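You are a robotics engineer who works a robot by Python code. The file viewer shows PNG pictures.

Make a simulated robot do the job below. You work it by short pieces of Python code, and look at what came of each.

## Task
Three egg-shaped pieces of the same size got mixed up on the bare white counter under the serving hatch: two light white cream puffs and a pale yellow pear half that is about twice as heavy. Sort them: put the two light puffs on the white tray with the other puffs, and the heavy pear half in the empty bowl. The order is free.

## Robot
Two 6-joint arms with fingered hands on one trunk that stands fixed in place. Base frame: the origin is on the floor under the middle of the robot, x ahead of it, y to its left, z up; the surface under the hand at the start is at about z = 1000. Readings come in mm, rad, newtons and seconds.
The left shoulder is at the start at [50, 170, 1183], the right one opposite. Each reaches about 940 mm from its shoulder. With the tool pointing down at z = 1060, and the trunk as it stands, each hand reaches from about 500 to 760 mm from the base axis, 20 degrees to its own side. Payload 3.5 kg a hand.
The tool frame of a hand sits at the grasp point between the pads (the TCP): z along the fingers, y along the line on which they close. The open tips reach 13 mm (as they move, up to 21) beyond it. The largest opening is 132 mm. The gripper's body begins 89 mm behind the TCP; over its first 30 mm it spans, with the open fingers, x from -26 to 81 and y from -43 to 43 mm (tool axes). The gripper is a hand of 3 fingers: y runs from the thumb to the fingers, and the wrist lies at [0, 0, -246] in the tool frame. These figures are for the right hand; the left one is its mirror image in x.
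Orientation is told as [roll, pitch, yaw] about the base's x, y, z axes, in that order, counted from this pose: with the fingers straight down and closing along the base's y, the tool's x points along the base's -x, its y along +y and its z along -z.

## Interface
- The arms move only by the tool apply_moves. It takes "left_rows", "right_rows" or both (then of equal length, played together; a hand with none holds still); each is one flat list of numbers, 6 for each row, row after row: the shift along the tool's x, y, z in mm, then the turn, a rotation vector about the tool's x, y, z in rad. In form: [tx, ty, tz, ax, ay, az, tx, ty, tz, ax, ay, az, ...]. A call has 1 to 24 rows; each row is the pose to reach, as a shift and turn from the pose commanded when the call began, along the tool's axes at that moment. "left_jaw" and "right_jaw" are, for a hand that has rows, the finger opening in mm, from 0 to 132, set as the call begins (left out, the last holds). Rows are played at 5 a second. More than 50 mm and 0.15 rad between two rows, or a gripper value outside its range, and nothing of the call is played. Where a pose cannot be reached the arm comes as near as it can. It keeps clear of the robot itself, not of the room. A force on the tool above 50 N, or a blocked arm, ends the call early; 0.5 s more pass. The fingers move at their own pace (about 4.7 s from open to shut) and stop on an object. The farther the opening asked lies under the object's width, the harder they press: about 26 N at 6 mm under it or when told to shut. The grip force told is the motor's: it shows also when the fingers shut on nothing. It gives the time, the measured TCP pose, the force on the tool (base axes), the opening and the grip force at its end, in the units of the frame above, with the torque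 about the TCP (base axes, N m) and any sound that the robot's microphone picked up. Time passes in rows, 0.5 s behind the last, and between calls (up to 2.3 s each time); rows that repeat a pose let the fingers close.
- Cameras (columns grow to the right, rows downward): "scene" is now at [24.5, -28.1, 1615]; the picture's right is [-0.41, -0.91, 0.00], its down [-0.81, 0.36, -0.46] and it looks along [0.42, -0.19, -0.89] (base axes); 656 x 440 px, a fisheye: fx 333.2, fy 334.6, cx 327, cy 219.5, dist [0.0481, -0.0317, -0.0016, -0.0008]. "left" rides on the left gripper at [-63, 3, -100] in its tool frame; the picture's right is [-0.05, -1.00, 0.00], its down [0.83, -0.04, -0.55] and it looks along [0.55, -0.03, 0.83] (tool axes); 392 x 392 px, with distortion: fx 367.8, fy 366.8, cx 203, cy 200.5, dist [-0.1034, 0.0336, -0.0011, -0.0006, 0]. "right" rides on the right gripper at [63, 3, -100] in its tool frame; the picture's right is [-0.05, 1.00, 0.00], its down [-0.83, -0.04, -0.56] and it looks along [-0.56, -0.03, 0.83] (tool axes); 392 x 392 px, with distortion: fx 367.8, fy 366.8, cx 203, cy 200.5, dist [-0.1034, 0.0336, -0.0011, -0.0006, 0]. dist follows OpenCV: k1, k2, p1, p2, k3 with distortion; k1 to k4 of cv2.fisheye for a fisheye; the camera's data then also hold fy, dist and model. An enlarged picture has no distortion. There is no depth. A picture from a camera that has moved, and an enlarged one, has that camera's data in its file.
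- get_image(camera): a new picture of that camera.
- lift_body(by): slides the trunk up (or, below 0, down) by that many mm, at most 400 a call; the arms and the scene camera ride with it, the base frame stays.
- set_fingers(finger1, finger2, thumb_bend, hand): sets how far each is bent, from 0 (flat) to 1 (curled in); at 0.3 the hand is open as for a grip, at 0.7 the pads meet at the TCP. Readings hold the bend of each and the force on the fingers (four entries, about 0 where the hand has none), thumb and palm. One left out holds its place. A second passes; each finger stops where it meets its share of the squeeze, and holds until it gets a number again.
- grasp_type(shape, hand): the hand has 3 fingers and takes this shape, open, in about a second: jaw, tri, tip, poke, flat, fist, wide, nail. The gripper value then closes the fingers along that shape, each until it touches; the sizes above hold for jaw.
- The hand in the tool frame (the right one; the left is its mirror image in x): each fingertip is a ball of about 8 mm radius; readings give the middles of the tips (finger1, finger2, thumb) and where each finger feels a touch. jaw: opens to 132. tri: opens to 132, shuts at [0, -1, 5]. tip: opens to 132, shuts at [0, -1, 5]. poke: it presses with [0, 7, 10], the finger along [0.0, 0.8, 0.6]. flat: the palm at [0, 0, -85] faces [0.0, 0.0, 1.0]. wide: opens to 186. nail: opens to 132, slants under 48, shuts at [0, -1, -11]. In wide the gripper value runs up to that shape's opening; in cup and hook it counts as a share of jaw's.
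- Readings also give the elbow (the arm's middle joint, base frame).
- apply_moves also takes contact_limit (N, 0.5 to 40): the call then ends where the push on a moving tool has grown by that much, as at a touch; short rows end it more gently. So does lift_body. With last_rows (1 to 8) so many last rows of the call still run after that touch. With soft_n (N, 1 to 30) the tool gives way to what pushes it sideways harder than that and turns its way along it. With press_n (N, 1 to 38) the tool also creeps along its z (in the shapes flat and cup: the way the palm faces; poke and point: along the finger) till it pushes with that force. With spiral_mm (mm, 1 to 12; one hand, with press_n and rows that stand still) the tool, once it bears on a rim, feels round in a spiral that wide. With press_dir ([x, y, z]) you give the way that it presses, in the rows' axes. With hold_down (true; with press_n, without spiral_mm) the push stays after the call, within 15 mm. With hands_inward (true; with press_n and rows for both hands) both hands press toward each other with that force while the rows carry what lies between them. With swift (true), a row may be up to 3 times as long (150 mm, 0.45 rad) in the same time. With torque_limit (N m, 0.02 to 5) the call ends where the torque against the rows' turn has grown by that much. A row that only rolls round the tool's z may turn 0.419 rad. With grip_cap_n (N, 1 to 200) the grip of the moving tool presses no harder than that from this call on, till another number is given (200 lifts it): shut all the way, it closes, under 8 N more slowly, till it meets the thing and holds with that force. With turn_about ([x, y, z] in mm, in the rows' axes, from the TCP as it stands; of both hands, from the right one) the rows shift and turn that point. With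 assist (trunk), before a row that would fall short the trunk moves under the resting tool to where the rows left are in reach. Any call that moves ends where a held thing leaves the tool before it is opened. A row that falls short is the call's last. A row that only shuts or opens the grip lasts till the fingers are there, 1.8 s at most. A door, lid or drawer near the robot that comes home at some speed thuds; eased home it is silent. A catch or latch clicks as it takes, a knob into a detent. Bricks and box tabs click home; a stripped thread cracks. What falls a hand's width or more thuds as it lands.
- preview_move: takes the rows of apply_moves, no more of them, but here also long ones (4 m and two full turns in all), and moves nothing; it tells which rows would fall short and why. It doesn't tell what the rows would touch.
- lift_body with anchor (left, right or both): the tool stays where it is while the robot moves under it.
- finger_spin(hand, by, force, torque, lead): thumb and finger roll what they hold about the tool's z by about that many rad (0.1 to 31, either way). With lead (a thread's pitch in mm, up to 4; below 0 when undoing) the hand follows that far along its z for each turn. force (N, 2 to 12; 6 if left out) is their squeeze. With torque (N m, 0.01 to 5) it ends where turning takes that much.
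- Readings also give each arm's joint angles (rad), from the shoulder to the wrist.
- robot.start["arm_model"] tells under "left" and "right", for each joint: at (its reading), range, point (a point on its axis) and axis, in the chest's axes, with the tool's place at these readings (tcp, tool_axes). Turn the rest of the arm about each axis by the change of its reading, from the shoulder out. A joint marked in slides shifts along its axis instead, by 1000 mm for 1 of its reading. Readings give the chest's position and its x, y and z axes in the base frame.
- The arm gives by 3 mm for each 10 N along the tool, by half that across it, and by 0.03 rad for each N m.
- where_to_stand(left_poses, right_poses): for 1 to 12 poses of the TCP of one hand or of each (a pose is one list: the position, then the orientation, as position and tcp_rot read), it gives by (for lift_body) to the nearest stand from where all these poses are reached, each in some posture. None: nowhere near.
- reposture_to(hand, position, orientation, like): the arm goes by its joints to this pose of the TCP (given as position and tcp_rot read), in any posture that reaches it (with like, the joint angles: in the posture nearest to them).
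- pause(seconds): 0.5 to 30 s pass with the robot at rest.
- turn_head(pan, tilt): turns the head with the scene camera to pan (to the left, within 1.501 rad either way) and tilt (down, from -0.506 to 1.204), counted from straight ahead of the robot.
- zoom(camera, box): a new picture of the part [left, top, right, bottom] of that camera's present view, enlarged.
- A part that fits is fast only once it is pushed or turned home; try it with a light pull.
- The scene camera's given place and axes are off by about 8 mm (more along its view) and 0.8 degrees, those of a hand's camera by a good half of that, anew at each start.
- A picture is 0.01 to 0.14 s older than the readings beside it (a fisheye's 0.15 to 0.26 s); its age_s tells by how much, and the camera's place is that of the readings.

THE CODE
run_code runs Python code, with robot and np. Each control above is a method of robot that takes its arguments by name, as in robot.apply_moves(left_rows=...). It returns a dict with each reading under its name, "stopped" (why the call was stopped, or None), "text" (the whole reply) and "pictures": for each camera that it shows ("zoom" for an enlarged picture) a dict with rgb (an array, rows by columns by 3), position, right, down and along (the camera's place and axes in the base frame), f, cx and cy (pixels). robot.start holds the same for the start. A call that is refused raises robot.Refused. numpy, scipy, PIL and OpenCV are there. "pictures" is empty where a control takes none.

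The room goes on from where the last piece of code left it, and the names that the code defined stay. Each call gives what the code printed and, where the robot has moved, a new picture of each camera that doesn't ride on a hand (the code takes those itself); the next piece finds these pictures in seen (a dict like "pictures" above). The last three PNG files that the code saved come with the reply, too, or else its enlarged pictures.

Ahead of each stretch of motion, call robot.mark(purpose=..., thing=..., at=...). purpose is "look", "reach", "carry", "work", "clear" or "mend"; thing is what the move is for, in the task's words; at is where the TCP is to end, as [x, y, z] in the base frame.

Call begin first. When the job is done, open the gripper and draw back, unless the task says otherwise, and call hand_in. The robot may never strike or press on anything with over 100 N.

Request:
begin()

```text
The code runs in /workdir/runs/start0.
clock: 0.0
left_position: [684.2, 169.8, 1217.6]
left_tcp_rot: [0.002, -0.002, 0.001]
left_wrist_force: [-0.6, 0.0, 0.4]
left_moment: [-0.05, 0.01, -0.01]
left_gripper_width: 131.9
left_finger_force: 0.1
left_shape: jaw
left_bend: [0.3, 0.3, 0.3]
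left_finger forces: [0.0, 0.1, 0.1, 0.0, 0.1, 0.0]
left_fingertips: [[-11.4, 74.0, 5.5], [11.3, 73.9, 5.2], [0.2, -75.7, 4.3]]
left_joint angles: [0.0, 1.99, 0.0, 0.272, -0.002, -1.988, 1.571]
left_elbow: [589.5, 168.9, 1423.8]
right_position: [683.6, -169.8, 1217.8]
right_tcp_rot: [0.0, 0.001, -0.001]
right_wrist_force: [0.4, -0.4, 0.2]
right_moment: [0.02, -0.01, 0.0]
right_gripper_width: 132.1
right_finger_force: 0.1
right_shape: jaw
right_bend: [0.3, 0.3, 0.3]
right_finger forces: [0.0, 0.0, 0.0, 0.0, 0.1, 0.0]
right_fingertips: [[12.0, 73.3, 5.3], [-12.1, 73.8, 5.3], [-0.4, -75.5, 4.3]]
right_joint angles: [0.0, 1.991, 0.0, 0.272, 0.0, -1.991, -1.571]
right_elbow: [594.6, -171.1, 1424.4]
trunk travel left (down, up): [-668.0, 42.0]
chest position: [2.1, 0.4, 1182.3]
chest axes: [[1.0, 0.0, -0.0012], [0.0, 1.0, 0.0], [0.0012, 0.0, 1.0]]
head pan, tilt: [-0.422, 1.091]
at 0 s; pictures: scene
```

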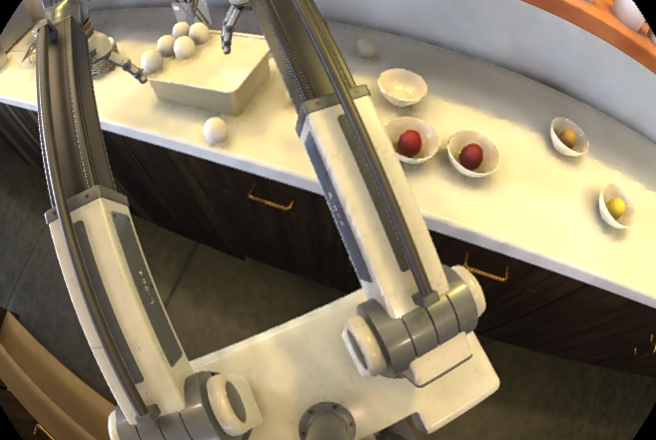

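```python
from PIL import Image
import cv2
print(robot.start.keys())
print(robot.start['arm_model'])
def sv(p,name,s=1):
    im=Image.fromarray(np.asarray(p['rgb']).astype(np.uint8))
    if s!=1: im=im.resize((int(im.width*s),int(im.height*s)),Image.LANCZOS)
    im.save(name)
S=robot.get_image(camera='scene')['pictures']['scene']
L=robot.get_image(camera='left')['pictures']['left']
R=robot.get_image(camera='right')['pictures']['right']
for p in (S,L,R): print({k:v for k,v in p.items() if k!='rgb'})
sv(S,'s.png',2);sv(L,'l.png',2);sv(R,'r.png',2)
```

```text
dict_keys(['stopped', 'text', 'clock', 'left_position', 'left_tcp_rot', 'left_wrist_force', 'left_moment', 'left_gripper_width', 'left_finger_force', 'left_shape', 'left_bend', 'left_finger forces', 'left_fingertips', 'left_joint angles', 'left_elbow', 'right_position', 'right_tcp_rot', 'right_wrist_force', 'right_moment', 'right_gripper_width', 'right_finger_force', 'right_shape', 'right_bend', 'right_finger forces', 'right_fingertips', 'right_joint angles', 'right_elbow', 'trunk travel left (down, up)', 'chest position', 'chest axes', 'head pan, tilt', 'pictures', 'arm_model'])
{'left': {'at': [-0.00087, 1.99037, 0.0, 0.27175, -0.00227, -1.98863, 1.57097], 'range': [[-1.8675, 1.8675], [0.66323, 2.40855], [0.0, 0.0], [0.0, 0.27925], [-2.86234, 2.86234], [-2.00713, 2.00713], [-3.00197, 3.00197]], 'point': [[48.7, 170.0, -129.2], [48.6, 170.0, 0.8], [322.4, 169.8, 123.3], [588.6, 169.6, 242.5], [588.6, 169.6, 242.5], [679.9, 169.5, 283.3], [680.1, 169.6, 218.3]], 'axis': [[-0.0012, 0.0, 1.0], [-0.0008, -1.0, 0.0], [0.0, 0.0, 0.0], [0.9128, -0.0007, 0.4085], [-0.9128, 0.0007, -0.4085], [0.0001, -1.0, -0.002], [-0.003, -0.002, 1.0]], 'slides': [False, False, False, True, False, False, False], 'tcp': [680.7, 170.0, 37.0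], 'tool_axes': [[-1.0, -0.0003, -0.003], [-0.0003, 1.0, 0.002], [0.003, 0.002, -1.0]]}, 'right': {'at': [0.0, 1.99177, 0.0, 0.27245, -0.00017, -1.99142, -1.57062], 'range': [[-1.8675, 1.8675], [0.66323, 2.40855], [0.0, 0.0], [0.0, 0.27925], [-2.86234, 2.86234], [-2.00713, 2.00713], [-3.00197, 3.00197]], 'point': [[48.7, -170.0, -129.2], [48.6, -170.0, 0.8], [322.2, -170.0, 123.7], [589.0, -170.0, 243.5], [589.0, -170.0, 243.5], [680.2, -169.9, 284.5], [680.3, -170.0, 219.5]], 'axis': [[0.0012, 0.0, -1.0], [0.0001, -1.0, 0.0], [0.0, 0.0, 0.0], [0.9122, 0.0001, 0.4097], [0.9122, 0.0001, 0.4097], [0.0, -1.0, 0.0002], [0.0016, -0.0002, -1.0]], 'slides': [False, False, False, True, False, False, False], 'tcp': [680.6, -170.0, 38.2], 'tool_axes': [[-1.0, 0.0002, -0.0016], [0.0002, 1.0, -0.0002], [0.0016, -0.0002, -1.0]]}}
{'position': array([  24.5,  -28.1, 1615. ]), 'right': array([-4.097e-01, -9.122e-01,  5.000e-04]), 'down': array([-0.8097,  0.3635, -0.4608]), 'along': array([ 0.4201, -0.1892, -0.8875]), 'f': 333.2, 'cx': 327.0, 'cy': 219.5, 'fy': 334.6, 'dist': array([ 0.0481, -0.0317, -0.0016, -0.0008]), 'model': 'fisheye', 'age_s': 0.201}
{'position': array([ 745. ,  173.7, 1317.2]), 'right': array([ 0.0526, -0.9986, -0.0021]), 'down': array([-0.8301, -0.0449,  0.5558]), 'along': array([-0.5551, -0.0274, -0.8314]), 'f': 367.8, 'cx': 203.0, 'cy': 200.5, 'fy': 366.8, 'dist': array([-0.1034,  0.0336, -0.0011, -0.0006,  0.    ]), 'model': 'radial', 'age_s': 0.024}
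{'position': array([ 621.8, -167.9, 1317.9]), 'right': array([0.052 , 0.9986, 0.    ]), 'down': array([ 0.8309, -0.0433,  0.5547]), 'along': array([ 0.554 , -0.0289, -0.832 ]), 'f': 367.8, 'cx': 203.0, 'cy': 200.5, 'fy': 366.8, 'dist': array([-0.1034,  0.0336, -0.0011, -0.0006,  0.    ]), 'model': 'radial', 'age_s': 0.027}
at 0 s; pictures: s.png, l.png, r.png
```

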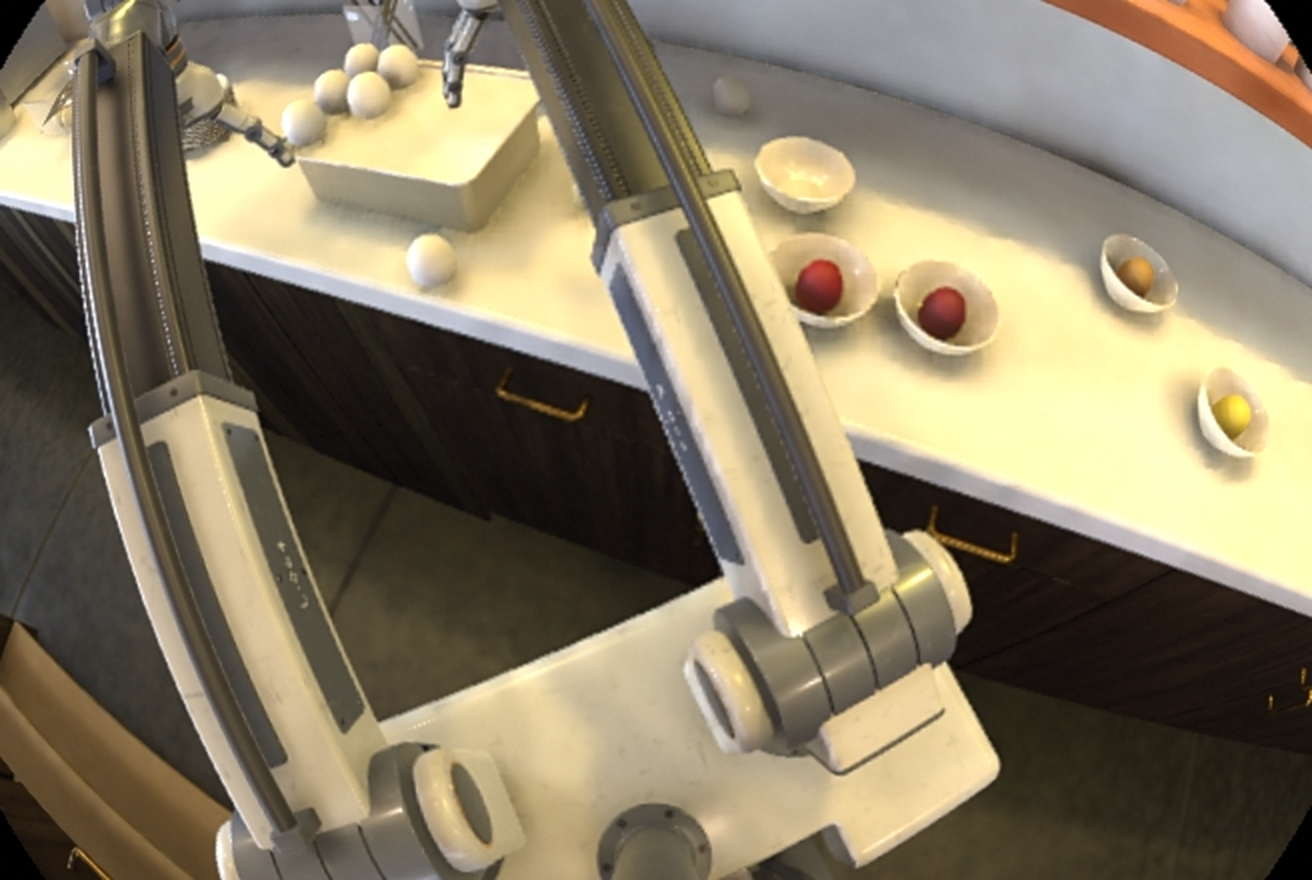

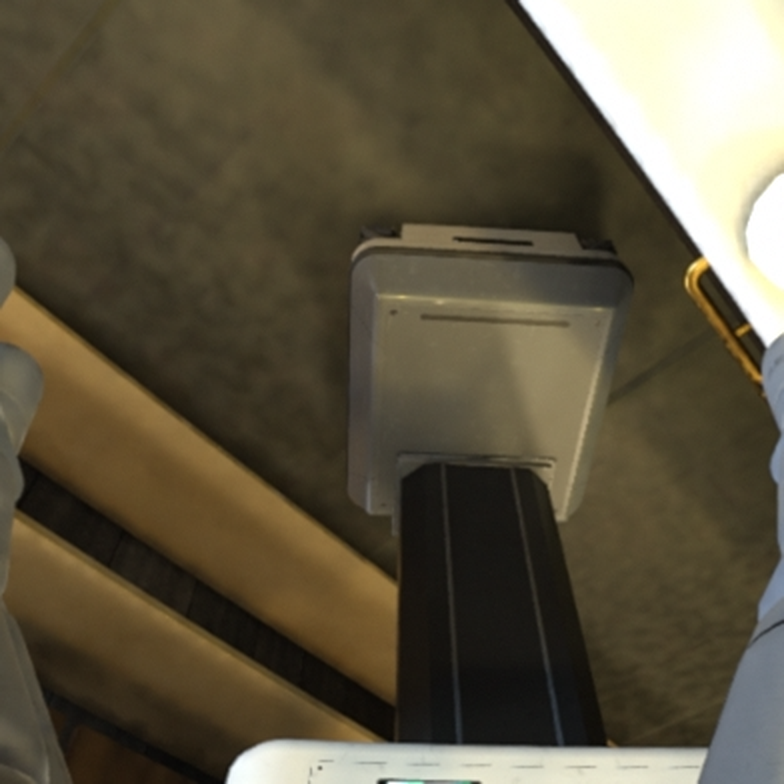

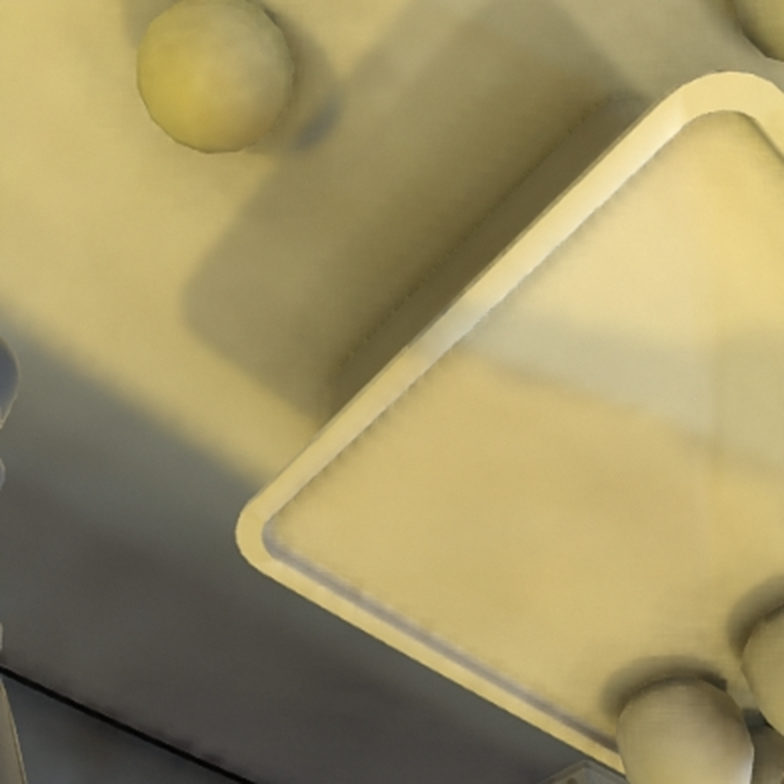

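```python
def ray(p,u,v):
    K=np.array([[p['f'],0,p['cx']],[0,p.get('fy',p['f']),p['cy']],[0,0,1.]])
    pt=np.array([[[u,v]]],float)
    if p.get('model')=='fisheye': n=cv2.fisheye.undistortPoints(pt,K,np.array(p['dist'],float))[0,0]
    elif p.get('dist') is not None: n=cv2.undistortPoints(pt,K,np.array(p['dist'],float))[0,0]
    else: n=np.array([(u-p['cx'])/p['f'],(v-p['cy'])/p.get('fy',p['f'])])
    d=n[0]*np.array(p['right'])+n[1]*np.array(p['down'])+np.array(p['along'])
    return np.array(p['position'],float),d/np.linalg.norm(d)
def onz(p,u,v,z):
    o,d=ray(p,u,v); return o+d*(z-o[2])/d[2]
def tri(rays):
    A=np.zeros((3,3));b=np.zeros(3)
    for o,d in rays:
        M=np.eye(3)-np.outer(d,d);A+=M;b+=M@o
    x=np.linalg.solve(A,b)
    return x,[np.linalg.norm(np.cross(x-o,d)) for o,d in rays]
def proj(p,X):
    X=np.array(X,float)-np.array(p['position'])
    c=np.array([X@p['right'],X@p['down'],X@p['along']])
    K=np.array([[p['f'],0,p['cx']],[0,p.get('fy',p['f']),p['cy']],[0,0,1.]])
    if p.get('model')=='fisheye': return cv2.fisheye.projectPoints(c.reshape(1,1,3),np.zeros(3),np.zeros(3),K,np.array(p['dist'],float))[0][0,0]
    return cv2.projectPoints(c.reshape(1,1,3),np.zeros(3),np.zeros(3),K,np.array(p['dist'],float) if p.get('dist') is not None else None)[0][0,0]
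np.set_printoptions(precision=3,suppress=True)
for n,(u,v) in dict(A=(215.5,130),B=(366,48),bowl=(402,85)).items(): print(n,onz(S,u,v,1025))
print('C',onz(R,108,37,1025))
Z1=robot.zoom(camera='scene',box=[125,0,305,160])['pictures']['zoom']
Z2=robot.zoom(camera='scene',box=[310,0,470,140])['pictures']['zoom']
Z3=robot.zoom(camera='scene',box=[330,0,656,220])['pictures']['zoom']
print({k:v for k,v in Z1.items() if k!='rgb'},Z1['rgb'].shape)
sv(Z1,'z1.png');sv(Z2,'z2.png');sv(Z3,'z3.png')
```

```text
A [ 642.919   -4.223 1025.   ]
B [ 792.343 -504.266 1025.   ]
bowl [ 596.629 -510.562 1025.   ]
C [ 665.158 -241.696 1025.   ]
{'position': array([  24.5,  -28.1, 1615. ]), 'right': array([-0.41 , -0.912,  0.001]), 'down': array([-0.81 ,  0.363, -0.461]), 'along': array([ 0.42 , -0.189, -0.887]), 'f': 873.5, 'cx': 714.0, 'cy': 792.9, 'age_s': 0.201} (656, 656, 3)
at 0 s; pictures: z1.png, z2.png, z3.png
```

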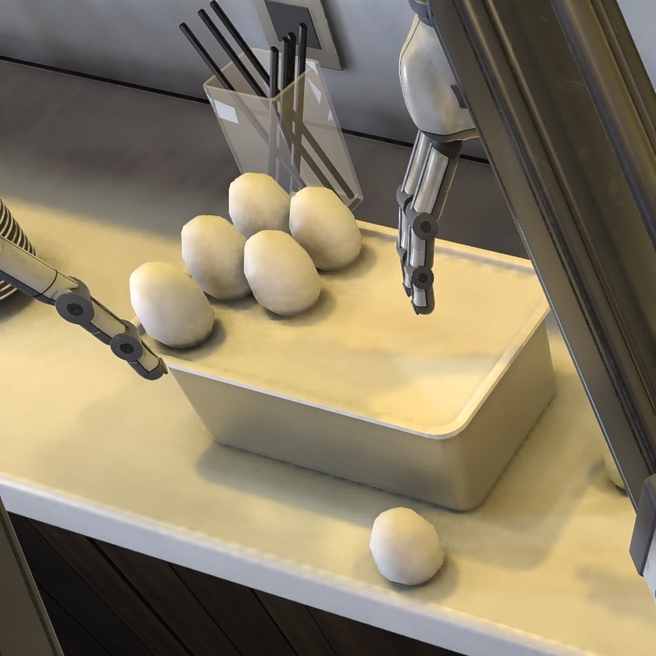

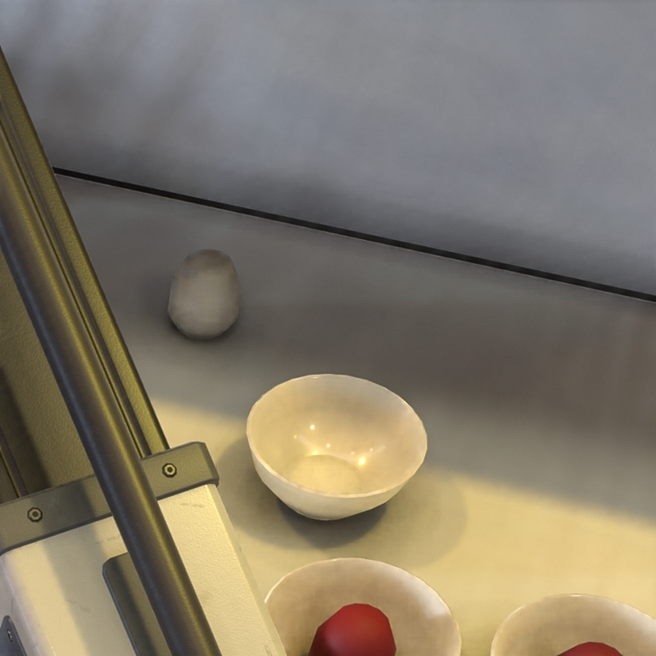

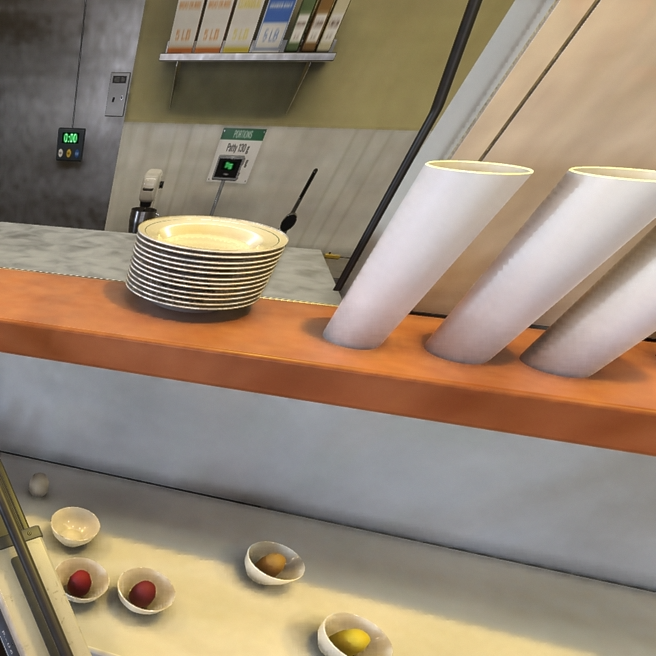

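```python
print('wall base',onz(Z2,55,171,1000),onz(Z2,655,298,1000),onz(Z1,0,58,1000),onz(Z1,488,161,1000),onz(Z3,655,592,1000),onz(R,0,332,1000),onz(R,125,391,1000))
print('front edge',onz(Z1,0,474,1000),onz(Z1,570,655,1000),onz(S,430,213,1000),onz(S,650,297,1000))
print('front edge L',onz(L,275,10,1000),onz(L,380,160,1000))
Z4=robot.zoom(camera='scene',box=[150,0,560,200])['pictures']['zoom']
Z5=robot.zoom(camera='scene',box=[200,0,480,40])['pictures']['zoom']
Z6=robot.zoom(camera='right',box=[40,0,180,110])['pictures']['zoom']
for p in (Z3,Z4,Z5,Z6):print({k:v for k,v in p.items() if k!='rgb'})
sv(Z4,'z1.png');sv(Z5,'z2.png');sv(Z6,'z3.png')
```

```text
wall base [1048.766 -477.674 1000.   ] [ 658.304 -879.506 1000.   ] [1790.248  280.013 1000.   ] [1258.145 -267.925 1000.   ] [ -200.858 -1752.316  1000.   ] [1047.169 -483.532 1000.   ] [1210.14  -328.978 1000.   ]
front edge [ 922.286  333.994 1000.   ] [ 489.027 -100.712 1000.   ] [ 238.817 -368.817 1000.   ] [-244.879 -845.426 1000.   ]
front edge L [ 716.712  116.111 1000.   ] [ 590.719   -8.852 1000.   ]
{'position': array([  24.5,  -28.1, 1615. ]), 'right': array([-0.41 , -0.912,  0.001]), 'down': array([-0.81 ,  0.363, -0.461]), 'along': array([ 0.42 , -0.189, -0.887]), 'f': 305.6, 'cx': 0.5, 'cy': 655.2, 'age_s': 0.201}
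{'position': array([  24.5,  -28.1, 1615. ]), 'right': array([-0.41 , -0.912,  0.001]), 'down': array([-0.81 ,  0.363, -0.461]), 'along': array([ 0.42 , -0.189, -0.887]), 'f': 387.3, 'cx': 266.1, 'cy': 522.0, 'age_s': 0.201}
{'position': array([  24.5,  -28.1, 1615. ]), 'right': array([-0.41 , -0.912,  0.001]), 'down': array([-0.81 ,  0.363, -0.461]), 'along': array([ 0.42 , -0.189, -0.887]), 'f': 630.7, 'cx': 292.9, 'cy': 772.2, 'age_s': 0.201}
{'position': array([ 621.8, -167.9, 1317.9]), 'right': array([0.052, 0.999, 0.   ]), 'down': array([ 0.831, -0.043,  0.555]), 'along': array([ 0.554, -0.029, -0.832]), 'f': 979.0, 'cx': 453.5, 'cy': 571.3, 'age_s': 0.027}
at 0 s; pictures: z1.png, z2.png, z3.png
```

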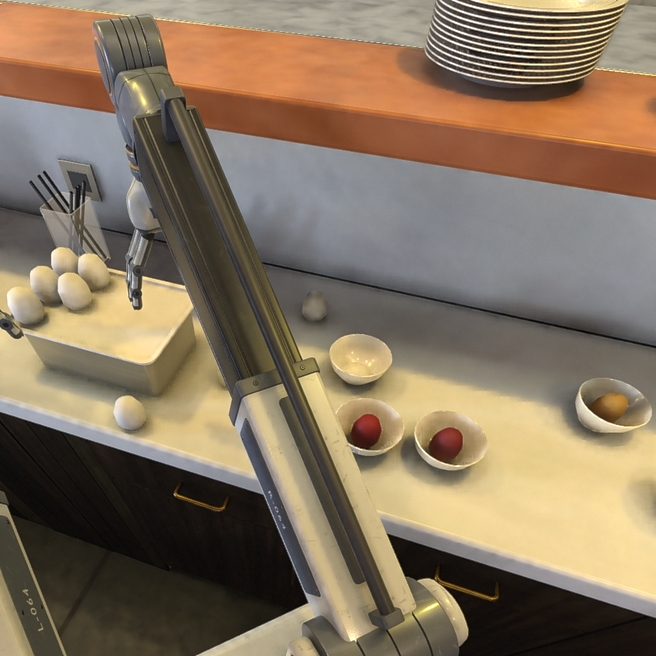

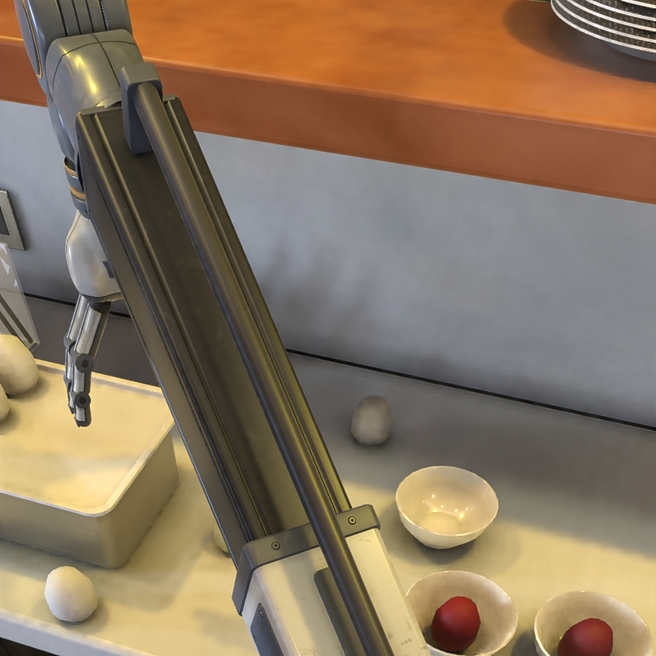

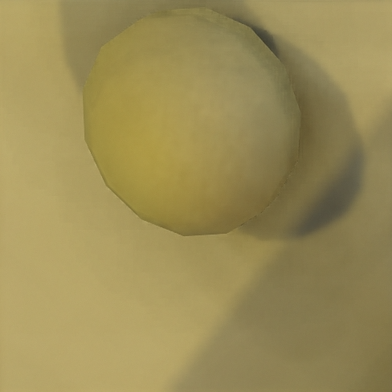

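```python
nv=np.array([1,-1,0])/2**.5; tv=np.array([1,1,0])/2**.5
def nt(P): return np.array([P@nv,P@tv,P[2]])
for name,p,uv in [('low',Z5,(200,131)),('low',Z5,(655,203)),('up',Z5,(170,66)),('up',Z5,(655,137)),('low',Z4,(0,96)),('low',Z4,(655,198)),('up',Z4,(0,58)),('up',Z4,(655,152)),('back',Z4,(420,46))]:
    o,d=ray(p,*uv)
    print(name,[ (n,round((o+d*(n-o@nv)/(d@nv))[2])) for n in (750,800,850,900,950,1000,1080,1200,1300)])
# tray corners
c1=tri([ray(Z1,452,437),ray(R,368,37)]);print('near corner',c1,nt(c1[0]))
print('left top far corner on z',[onz(R,119,270,z) for z in (1060,1080,1100)])
for z in (1060,1080,1100):
    print(z,[nt(onz(Z1,*uv,z)) for uv in [(452,437),(167,364),(548,310),(530,262),(360,222)]])
    print(z,[nt(onz(R,*uv,z)) for uv in [(368,37),(119,270),(335,47),(130,242),(300,380)]])
print('bottom',[nt(onz(Z1,*uv,1000)) for uv in [(470,511),(215,441),(555,392)]])
print('A',tri([ray(Z1,407,546),ray(L,405,118)]))
```

```text
low [(750, 1371), (800, 1353), (850, 1336), (900, 1319), (950, 1302), (1000, 1285), (1080, 1257), (1200, 1216), (1300, 1182)]
low [(750, 1372), (800, 1355), (850, 1338), (900, 1321), (950, 1304), (1000, 1287), (1080, 1260), (1200, 1219), (1300, 1185)]
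up [(750, 1410), (800, 1395), (850, 1381), (900, 1367), (950, 1352), (1000, 1338), (1080, 1315), (1200, 1280), (1300, 1251)]
up [(750, 1410), (800, 1395), (850, 1381), (900, 1367), (950, 1352), (1000, 1338), (1080, 1315), (1200, 1280), (1300, 1252)]
low [(750, 1368), (800, 1351), (850, 1333), (900, 1316), (950, 1299), (1000, 1281), (1080, 1254), (1200, 1212), (1300, 1177)]
low [(750, 1374), (800, 1357), (850, 1340), (900, 1323), (950, 1306), (1000, 1289), (1080, 1262), (1200, 1221), (1300, 1188)]
up [(750, 1412), (800, 1398), (850, 1384), (900, 1370), (950, 1355), (1000, 1341), (1080, 1318), (1200, 1284), (1300, 1256)]
up [(750, 1413), (800, 1399), (850, 1385), (900, 1371), (950, 1357), (1000, 1343), (1080, 1320), (1200, 1286), (1300, 1258)]
back [(750, 1471), (800, 1461), (850, 1451), (900, 1441), (950, 1431), (1000, 1421), (1080, 1405), (1200, 1381), (1300, 1360)]
near corner (array([ 660.795,  -76.077, 1103.482]), [np.float64(1.8176824050375096), np.float64(1.8176824050375195)]) [ 521.047  413.458 1103.482]
left top far corner on z [array([ 870.86 , -262.871, 1060.   ]), array([ 851.545, -255.506, 1080.   ]), array([ 832.231, -248.141, 1100.   ])]
1060 [array([ 562.352,  451.181, 1060.   ]), array([ 553.696,  755.457, 1060.   ]), array([ 758.018,  449.393, 1060.   ]), array([ 823.004,  501.656, 1060.   ]), array([ 821.656,  705.518, 1060.   ])]
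1060 [array([ 514.289,  429.958, 1060.   ]), array([ 801.669,  429.913, 1060.   ]), array([ 533.905,  418.78 , 1060.   ]), array([ 765.05 ,  417.044, 1060.   ]), array([ 812.097,  721.13 , 1060.   ])]
1080 [array([ 543.428,  434.831, 1080.   ]), array([ 535.084,  728.141, 1080.   ]), array([ 732.042,  433.106, 1080.   ]), array([ 794.687,  483.486, 1080.   ]), array([ 793.387,  680.002, 1080.   ])]
1080 [array([ 517.71 ,  421.505, 1080.   ]), array([ 782.804,  421.463, 1080.   ]), array([ 535.805,  411.194, 1080.   ]), array([ 749.024,  409.593, 1080.   ]), array([ 792.423,  690.096, 1080.   ])]
1100 [array([ 524.503,  418.48 , 1100.   ]), array([ 516.471,  700.826, 1100.   ]), array([ 706.066,  416.82 , 1100.   ]), array([ 766.369,  465.317, 1100.   ]), array([ 765.118,  654.486, 1100.   ])]
1100 [array([ 521.131,  413.052, 1100.   ]), array([ 763.938,  413.013, 1100.   ]), array([ 537.705,  403.608, 1100.   ]), array([ 732.999,  402.141, 1100.   ]), array([ 772.749,  659.063, 1100.   ])]
bottom [array([ 535.993,  435.401, 1000.   ]), array([ 529.496,  719.494, 1000.   ]), array([ 716.596,  432.457, 1000.   ])]
A (array([ 643.616,   -5.437, 1023.372]), [np.float64(0.33919187830769226), np.float64(0.33919187830774866)])
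at 0 s; pictures: none, as the robot has not moved
```

```python
ZA=robot.zoom(camera='scene',box=[185,100,245,160])['pictures']['zoom']
ZB=robot.zoom(camera='scene',box=[336,18,396,78])['pictures']['zoom']
ZAL=robot.zoom(camera='left',box=[330,40,392,200])['pictures']['zoom']
ZAR=robot.zoom(camera='right',box=[340,0,392,60])['pictures']['zoom']
for p in (ZA,ZB,ZAL,ZAR):print({k:v for k,v in p.items() if k in('f','cx','cy')},p['rgb'].shape)
sv(ZA,'z1.png');sv(ZB,'z2.png');Image.fromarray(np.hstack([ZAL['rgb'],ZAR['rgb']])).save('z3.png')
```

```text
{'f': 2447.2, 'cx': 1211.8, 'cy': 1033.0} (656, 656, 3)
{'f': 2447.2, 'cx': 4.2, 'cy': 1714.2} (656, 656, 3)
{'f': 861.1, 'cx': -110.7, 'cy': 392.9} (392, 392, 3)
{'f': 2159.1, 'cx': -802.7, 'cy': 1241.5} (392, 392, 3)
at 0 s; pictures: z1.png, z2.png, z3.png
```

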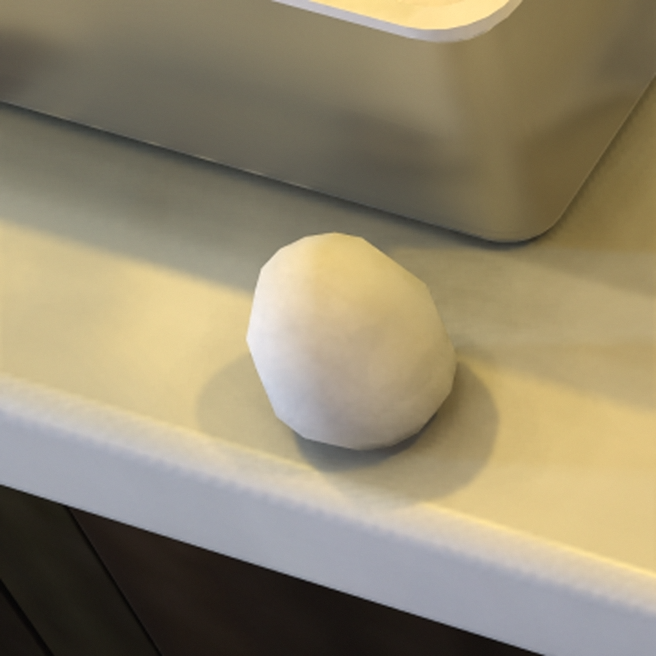

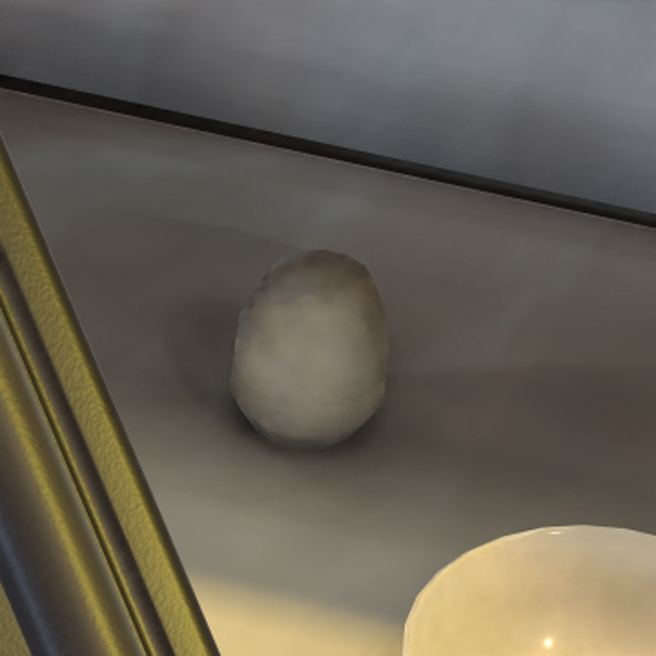

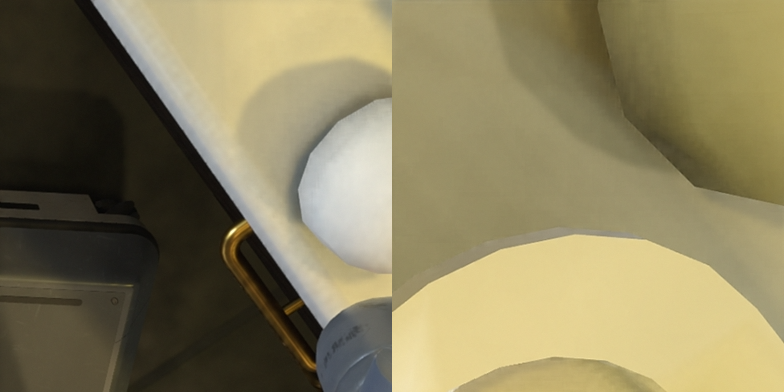

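```python
from scipy.optimize import least_squares
def ell_res(c,a,h,rays):
    s=np.array([1,1,a/h]);r=[]
    for o,d in rays:
        o2=(o-c)*s;d2=d*s;d2=d2/np.linalg.norm(d2)
        r.append(np.linalg.norm(np.cross(o2,d2))-a)
    return np.array(r)
rA=[ray(ZA,*q) for q in [(335,233),(305,237),(280,250),(261,269),(247,338),(275,414),(303,438),(358,450),(388,447),(419,433),(449,394),(457,360),(428,285),(361,238)]]
rAL=[ray(ZAL,*q) for q in [(385,98),(355,102),(330,122),(308,152),(298,190),(302,227),(322,252),(350,268),(385,273)]]
rAR=[ray(ZAR,*q) for q in [(206,5),(232,115),(303,186),(385,204)]]
f=least_squares(lambda x:ell_res(x[:3],x[3],x[4],rA+rAL+rAR),[640,-5,1030,30,33]);print('A',f.x,nt(f.x[:3]),f.fun)
rB=[ray(ZB,*q) for q in [(322,249),(295,252),(272,266),(240,313),(230,388),(245,420),(275,443),(310,449),(345,440),(383,403),(389,350),(382,295),(368,268),(345,253)]]
rC=[ray(Z6,*q) for q in [(170,9),(135,18),(102,45),(85,80),(84,130),(93,160),(117,200),(150,223),(187,236),(228,233),(265,210),(289,180),(300,145),(297,105),(284,65),(248,26),(210,9)]]
rCs=[ray(Z1,*q) for q in [(604,460),(608,476),(620,487)]]
for zc in (1025,1030,1035):
    f=least_squares(lambda x:ell_res(np.r_[x[:2],zc],x[2],x[3],rB),[790,-500,30,33]);print('B',zc,f.x,np.abs(f.fun).max())
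    f=least_squares(lambda x:ell_res(np.r_[x[:2],zc],x[2],34,rC),[665,-240,30]);print('C',zc,f.x,np.abs(f.fun).max(),ell_res(np.r_[f.x[:2],zc],f.x[2],34,rCs))
rim=[(247,432),(256,406),(285,383),(330,374),(375,384),(410,408),(427,445),(417,472),(385,491),(345,497),(300,490),(265,468)]
for z in (1040,1050,1060,1070):
    P=np.array([onz(Z2,*q,z)[:2] for q in rim]);f=least_squares(lambda x:np.linalg.norm(P-x[:2],axis=1)-x[2],[590,-500,60]);print('bowl',z,f.x,np.abs(f.fun).max())
print('bowl floor',onz(Z2,327,477,1006),onz(Z2,325,520,1000),onz(Z2,292,474,1006),onz(Z2,364,480,1006))
for q in [(172,304),(217,257),(282,272),(260,210),(325,228)]: print(onz(Z1,*q,1128),nt(onz(Z1,*q,1128)))
print(tri([ray(Z1,325,228),ray(R,343,376)]))
```

```text
A [ 645.633   -8.051 1020.761   31.022   36.22 ] [ 462.225  450.838 1020.761] [-0.674  0.304  1.093  1.906  2.357  4.372  4.069  0.962  0.029 -0.713
 -1.591 -1.604 -3.08  -1.718 -1.884 -0.676 -2.376 -3.355 -3.262 -1.293
 -0.879 -0.622 -0.935  5.729  4.29   1.607 -2.056]
B 1025 [ 790.534 -500.945   31.054   35.15 ] 1.6966396907564274
C 1025 [ 665.444 -241.557   28.608] 0.6906901814626245 [ 8.725 10.273  7.667]
B 1030 [ 784.043 -496.937   30.791   34.852] 1.6822612698771344
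C 1030 [ 664.678 -240.266   28.085] 0.6645723076111061 [ 8.492 10.938  9.205]
B 1035 [ 777.551 -492.93    30.528   34.554] 1.6678830602616053
C 1035 [ 663.911 -238.975   27.561] 0.6382042696970416 [ 8.457 11.75  10.828]
bowl 1040 [ 583.541 -503.091   66.999] 1.1805663924820209
bowl 1050 [ 573.818 -494.83    65.834] 1.1600347836005085
bowl 1060 [ 564.096 -486.57    64.669] 1.1395031958844584
bowl 1070 [ 554.373 -478.309   63.504] 1.1189716127250264
bowl floor [ 577.809 -499.611 1006.   ] [ 543.5  -479.18 1000.  ] [ 591.813 -476.454 1006.   ] [ 563.22  -524.103 1006.   ]
[ 896.22   105.932 1128.   ] [ 558.818  708.629 1128.   ]
[ 950.054   57.865 1128.   ] [ 630.873  712.707 1128.   ]
[ 902.893    7.789 1128.   ] [ 632.934  643.949 1128.   ]
[1009.28     7.439 1128.   ] [ 708.408  718.929 1128.   ]
[ 954.529  -43.001 1128.   ] [ 705.361  644.548 1128.   ]
(array([ 978.642,  -43.307, 1116.262]), [np.float64(0.790567640329772), np.float64(0.7905676403300135)])
at 0 s; pictures: none, as the robot has not moved
```

```python
from scipy.spatial.transform import Rotation as Rot, Slerp
R0=np.diag([-1.,1,-1])
def RR(rpy): return Rot.from_euler('xyz',rpy).as_matrix()@R0
def rpy_of(M): return Rot.from_matrix(M@R0).as_euler('xyz')
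state=dict(robot.start)
def pose(): return np.array(state['right_position'],float),RR(state['right_tcp_rot'])
def rounded(pts,rad):
    pts=[np.array(p,float) for p in pts];out=[pts[0]]
    for i in range(1,len(pts)-1):
        a,b,c=pts[i-1],pts[i],pts[i+1]
        la,lc=np.linalg.norm(a-b),np.linalg.norm(c-b)
        ra=min(rad,la*(1 if i==1 else .5));rc=min(rad,lc*(1 if i==len(pts)-2 else .5))
        p0=b+(a-b)/la*ra;p2=b+(c-b)/lc*rc
        for s in np.linspace(0,1,15): out.append((1-s)**2*p0+2*s*(1-s)*b+s*s*p2)
    out.append(pts[-1]);return np.array(out)
def plan(way,M1=None,n=None,rad=50,rspan=(0,1),step=30,start=None):
    p0,M0=start or pose()
    if M1 is None: M1=M0
    C=rounded([p0]+list(way),rad);s=np.r_[0,np.cumsum(np.linalg.norm(np.diff(C,axis=0),axis=1))]
    rv=Rot.from_matrix(M0.T@M1).as_rotvec()
    if n is None: n=int(min(24,max(3,np.ceil(s[-1]/step*1.35),np.ceil(np.linalg.norm(rv)/(rspan[1]-rspan[0])/0.125*1.35))))
    tt=np.linspace(0,1,401);v=np.minimum(1,np.minimum(tt,1-tt)/0.25+0.05);cs=np.cumsum(v);cs=(cs-cs[0])/(cs[-1]-cs[0])
    U=np.interp(np.arange(1,n+1)/n,tt,cs);rows=[];P=[]
    for u in U:
        p=np.array([np.interp(u*s[-1],s,C[:,k]) for k in range(3)])
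        w=np.clip((u-rspan[0])/(rspan[1]-rspan[0]),0,1)
        rows+=list(M0.T@(p-p0))+list(rv*w);P.append((p,M0@Rot.from_rotvec(rv*w).as_matrix()))
    return [float(x) for x in rows],P
def show(r):
    print('stopped',r.get('stopped'))
    for k in r:
        if k.startswith('right') or k in('clock','chest position') or 'sound' in k or 'mean' in k: print(' ',k,r[k])
def go(rows,**kw):
    r=robot.apply_moves(right_rows=rows,**kw);state.update(r);show(r);return r
def pic(c='right'): return robot.get_image(camera=c)['pictures'][c]
def zm(c,b): return robot.zoom(camera=c,box=b)['pictures']['zoom']
MA=RR([0,0,-np.pi/4])
rows,P=plan([[641,-5,1190],[641,-5,1135]],MA,rad=55)
for p,M in P: print(p,nt(p),rpy_of(M))
pv=robot.preview_move(right_rows=rows);print(pv['text'])
```

```text
[ 681.888 -163.178 1216.683] [ 597.552  366.784 1216.683] [-0.     0.001 -0.027]
[ 677.491 -146.168 1213.814] [ 582.415  375.702 1213.814] [-0.     0.001 -0.093]
[ 670.955 -120.881 1209.548] [ 559.913  388.961 1209.548] [-0.     0.001 -0.192]
[ 664.242  -94.912 1205.167] [ 536.803  402.577 1205.167] [-0.     0.001 -0.293]
[ 657.529  -68.943 1200.787] [ 513.694  416.193 1200.787] [-0.     0.    -0.394]
[ 650.88   -43.22  1195.236] [ 490.803  429.68  1195.236] [-0.     0.    -0.496]
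[ 645.1    -20.859 1181.393] [ 470.904  441.405 1181.393] [-0.     0.    -0.597]
[ 641.813   -8.146 1158.878] [ 459.591  448.07  1158.878] [-0.     0.    -0.695]
[ 641.061   -5.234 1141.654] [ 456.999  449.597 1141.654] [-0.     0.    -0.761]
[ 641.   -5. 1135.] [ 456.791  449.72  1135.   ] [ 0.     0.    -0.785]
every row is in reach
right fingertips at the last pose, as now bent (base frame): [[684.0, 56.0, 1132.0], [701.0, 39.0, 1132.0], [587.0, -58.0, 1133.0]]
at 0 s; pictures: scene
```

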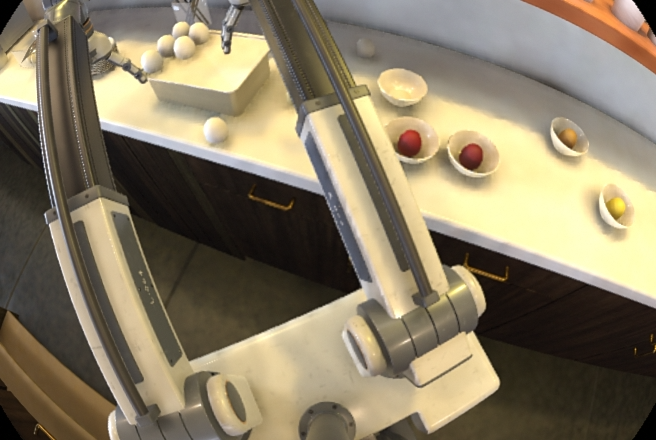

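```python
robot.mark(purpose='reach',thing='white cream puff in front of the tray',at=[641,-5,1035])
r=go(rows,right_jaw=92);print(r['text'])
R1=pic();S1=pic('scene');ZC=zm('scene',[230,20,430,170])
sv(R1,'r.png',2);sv(ZC,'z1.png');sv(pic('left'),'l.png',2)
```

```text
stopped None
  clock 3.0
  right_position [640.0, -6.9, 1136.5]
  right_tcp_rot [0.003, 0.005, -0.786]
  right_wrist_force [0.4, -0.4, 0.1]
  right_moment [-0.02, -0.01, 0.04]
  right_gripper_width 89.0
  right_finger_force 0.1
  right_shape jaw
  right_bend [0.42, 0.42, 0.43]
  right_finger forces [0.0, 0.0, 0.1, 0.1, 0.1, 0.1]
  right_fingertips [[12.1, 53.9, 4.9], [-12.0, 54.2, 4.7], [-0.4, -55.0, 4.5]]
  right_joint angles [-0.269, 1.888, 0.0, 0.222, 0.005, -1.887, -0.515]
  right_elbow [548.5, -32.9, 1355.7]
  right joints allow a turn about the tool's z of [3.491, -2.443]
  chest position [2.0, 0.6, 1182.3]
clock: 3.0
left_position: [684.7, 169.9, 1217.6]
left_tcp_rot: [0.002, -0.002, 0.001]
left_wrist_force: [0.2, -0.2, -0.1]
left_moment: [0.02, 0.02, 0.0]
left_gripper_width: 131.9
left_finger_force: 0.0
left_shape: jaw
left_bend: [0.3, 0.3, 0.3]
left_finger forces: [0.0, 0.0, 0.0, 0.0, 0.0, 0.0]
left_fingertips: [[-11.4, 74.0, 5.5], [11.3, 73.9, 5.2], [0.2, -75.7, 4.3]]
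left_joint angles: [-0.002, 1.99, 0.0, 0.272, -0.002, -1.99, 1.571]
left_elbow: [590.1, 166.6, 1421.0]
right_position: [640.0, -6.9, 1136.5]
right_tcp_rot: [0.003, 0.005, -0.786]
right_wrist_force: [0.4, -0.4, 0.1]
right_moment: [-0.02, -0.01, 0.04]
right_gripper_width: 89.0
right_finger_force: 0.1
right_shape: jaw
right_bend: [0.42, 0.42, 0.43]
right_finger forces: [0.0, 0.0, 0.1, 0.1, 0.1, 0.1]
right_fingertips: [[12.1, 53.9, 4.9], [-12.0, 54.2, 4.7], [-0.4, -55.0, 4.5]]
right_joint angles: [-0.269, 1.888, 0.0, 0.222, 0.005, -1.887, -0.515]
right_elbow: [548.5, -32.9, 1355.7]
right joints allow a turn about the tool's z of: [3.491, -2.443]
trunk travel left (down, up): [-668.0, 42.0]
chest position: [2.0, 0.6, 1182.3]
chest axes: [[1.0, 0.0, -0.0011], [0.0, 1.0, -0.0002], [0.0011, 0.0002, 1.0]]
head pan, tilt: [-0.422, 1.091]
at 3 s; pictures: scene, r.png, z1.png, l.png
```

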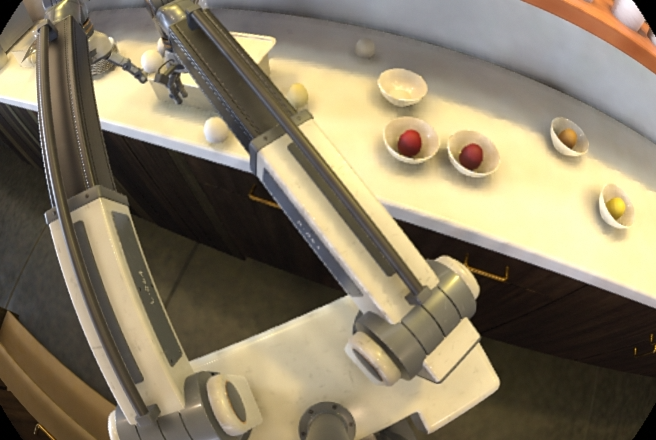

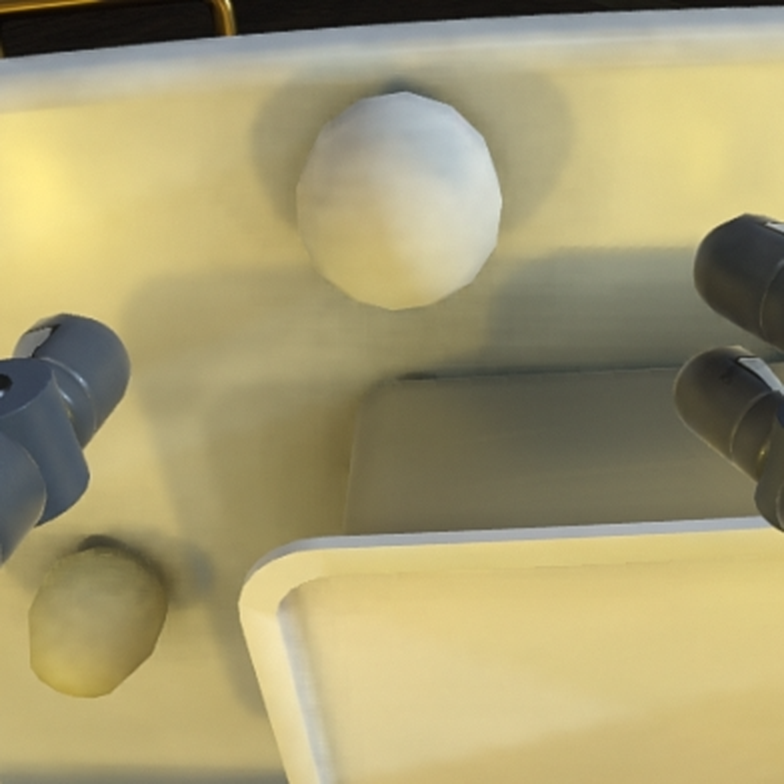

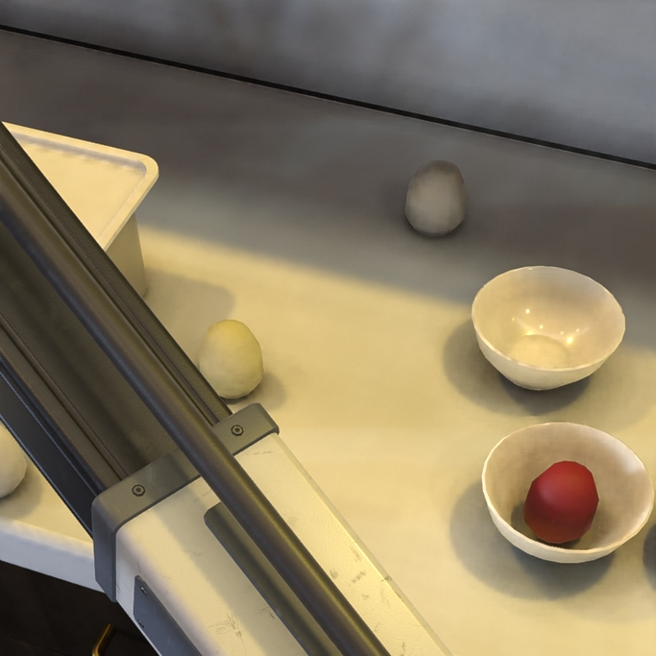

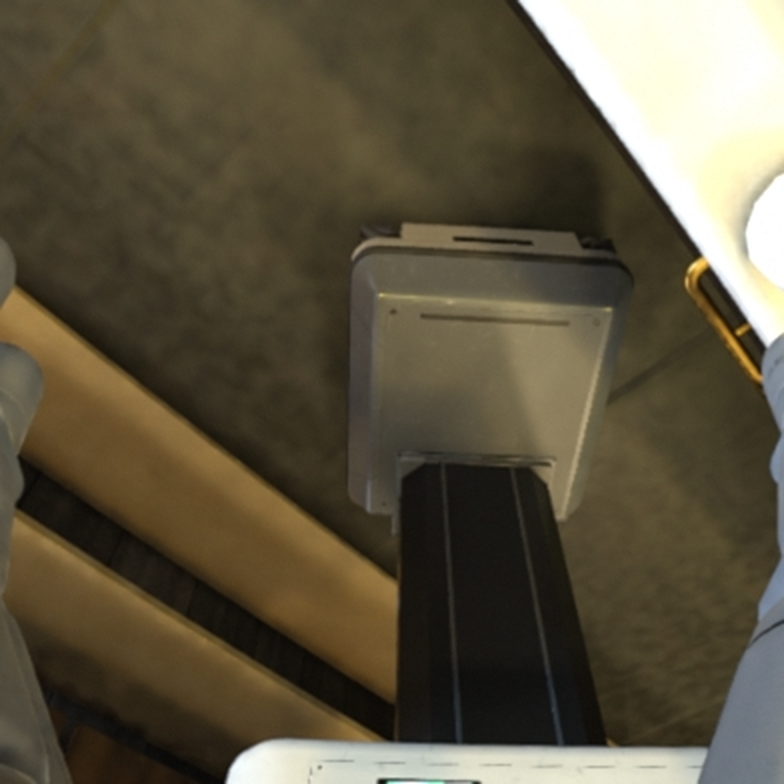

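```python
obs={ 'A':[('s',ZA,[(335,233),(305,237),(280,250),(261,269),(247,338),(275,414),(303,438),(358,450),(388,447),(419,433),(449,394),(457,360),(428,285),(361,238)]),
 ('l',ZAL,[(385,98),(355,102),(330,122),(308,152),(298,190),(302,227),(322,252),(350,268),(385,273)]),
 ('r',ZAR,[(206,5),(232,115),(303,186),(385,204)]),
 ('r',R1,[((u-.5)/2,(v-.5)/2) for u,v in [(405,91),(362,98),(326,122),(303,163),(297,207),(305,248),(322,277),(358,301),(395,310),(432,304),(465,285),(490,254),(502,210),(498,172),(481,135),(448,105)]])],
 'C':[('r',Z6,[(170,9),(135,18),(102,45),(85,80),(84,130),(93,160),(117,200),(150,223),(187,236),(228,233),(265,210),(289,180),(300,145),(297,105),(284,65),(248,26),(210,9)]),
 ('r',R1,[((u-.5)/2,(v-.5)/2) for u,v in [(100,547),(68,553),(42,580),(29,620),(31,668),(52,690),(85,697),(112,692),(152,655),(167,612),(160,580),(135,556)]]),
 ('s',ZC,[(228,320),(212,324),(203,337),(199,358),(222,396),(238,398),(255,389),(264,370),(260,346),(246,325)])],
 'B':[('s',ZB,[(322,249),(295,252),(272,266),(240,313),(230,388),(245,420),(275,443),(310,449),(345,440),(383,403),(389,350),(382,295),(368,268),(345,253)])]}
def corr(p,e):
    B=np.array([p['right'],p['down'],p['along']]).T
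    B2=B@Rot.from_rotvec(e[3:]).as_matrix();q=dict(p)
    q.update(position=np.array(p['position'])+B@e[:3],right=B2[:,0],down=B2[:,1],along=B2[:,2]);return q
p,M=pose()
tips=[p+M@np.array(t) for t in ([12,54,5],[-12,54,5],[0,-55,4.3])]
print([proj(R1,t)*2 for t in tips])
tipobs=[(tips[0],R1,[(694,268),(702,240),(725,220),(705,298)]),(tips[1],R1,[(674,395),(682,367),(705,350),(685,425)]),(tips[2],R1,[(130,368),(120,338),(95,319),(120,402)])]
def res(x):
    E=dict(s=x[:6],r=x[6:12],l=x[12:18]);a,h,zc=x[18:21];out=[]
    for i,k in enumerate('ACB'):
        c=np.r_[x[21+2*i:23+2*i],zc]
        for cam,p,pts in obs[k]:
            q=corr(p,E[cam]);out+=list(ell_res(c,a,h,[ray(q,*u) for u in pts])/1.5)
    for t,p,pts in tipobs:
        q=corr(p,E['r']);out+=list(ell_res(t,x[27],x[27],[ray(q,u/2,v/2) for u,v in pts])/1.)
    out+=list(x[:3]/[5,5,8])+list(x[3:6]/0.01)+list(x[6:9]/3.5)+list(x[9:12]/0.006)+list(x[12:15]/3.5)+list(x[15:18]/0.006)+[(x[27]-8.5)/1]
    return np.array(out)
x0=np.r_[np.zeros(18),29,35,1030,641,-5,665,-240,785,-498,8.5]
f=least_squares(res,x0,x_scale=np.r_[[1,1,1,.002,.002,.002]*3,np.ones(10)],diff_step=None);X=f.x
print(X,np.sqrt(np.diag(np.linalg.inv(f.jac.T@f.jac))),np.abs(f.fun).max(),f.cost)
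```

```text
[array([738.338, 289.117]), array([711.919, 413.51 ]), array([ 78.266, 385.094])]
[   1.136   -3.178    9.094    0.004    0.005    0.007   -1.482    3.697
    1.853    0.006    0.002    0.005    4.434    0.715   -1.204   -0.
    0.005    0.001   29.831   35.563 1022.978  645.568  -15.869  668.302
 -242.773  792.613 -512.11     8.343] [4.341 4.23  4.921 0.005 0.005 0.005 0.789 0.753 1.802 0.004 0.004 0.004
 2.299 2.133 3.137 0.005 0.005 0.006 0.262 0.656 1.919 0.806 0.832 1.188
 1.264 3.506 3.178 0.534] 1.7111790172708155 27.238809212138033
at 3 s; pictures: none, as the robot has not moved
```

```python
Es,Er=X[:6],X[6:12]
cs=lambda p:corr(p,Es); cr=lambda p:corr(p,Er)
for z in (1085,1090,1095,1100):
    print(z,'front rim n: R1',[round(nt(onz(cr(R1),u/2,v/2,z))[0]) for u,v in [(400,545),(700,533)]],'R',[round(nt(onz(cr(R),u/2,v/2,z))[0]) for u,v in [(783,90)]],'S',[round(nt(onz(cs(ZA),u,v,z))[0]) for u,v in [(330,5),(400,24)]],
     'side rim t: R1',[round(nt(onz(cr(R1),u/2,v/2,z))[1]) for u,v in [(243,620),(287,780)]],'R',[round(nt(onz(cr(R),u/2,v/2,z))[1]) for u,v in [(660,103),(270,480)]],'S',[round(nt(onz(cs(Z1),u,v,z))[1]) for u,v in [(470,425),(548,313)]])
for z in (985,990,995,1000):
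    print(z,'tray foot n: R1',[round(nt(onz(cr(R1),u/2,v/2,z))[0]) for u,v in [(420,377),(660,369)]],'S',[round(nt(onz(cs(ZA),u,v,z))[0]) for u,v in [(200,157),(400,213)]],
    'edge R1',[round(nt(onz(cr(R1),u/2,v/2,z))[0]) for u,v in [(400,26)]],'S',[round(nt(onz(cs(ZA),u,v,z))[0]) for u,v in [(200,455)]])
```

```text
1085 front rim n: R1 [547, 548] R [514] S [543, 543] side rim t: R1 [390, 390] R [411, 410] S [417, 420]
1090 front rim n: R1 [542, 543] R [515] S [539, 539] side rim t: R1 [392, 392] R [409, 408] S [413, 416]
1095 front rim n: R1 [537, 538] R [516] S [534, 534] side rim t: R1 [394, 393] R [407, 406] S [409, 412]
1100 front rim n: R1 [532, 533] R [517] S [529, 529] side rim t: R1 [396, 395] R [405, 404] S [405, 408]
985 tray foot n: R1 [552, 554] S [554, 555] edge R1 [423] S [436]
990 tray foot n: R1 [549, 551] S [550, 551] edge R1 [423] S [433]
995 tray foot n: R1 [546, 548] S [546, 547] edge R1 [422] S [430]
1000 tray foot n: R1 [543, 545] S [542, 543] edge R1 [422] S [427]
at 3 s; pictures: none, as the robot has not moved
```

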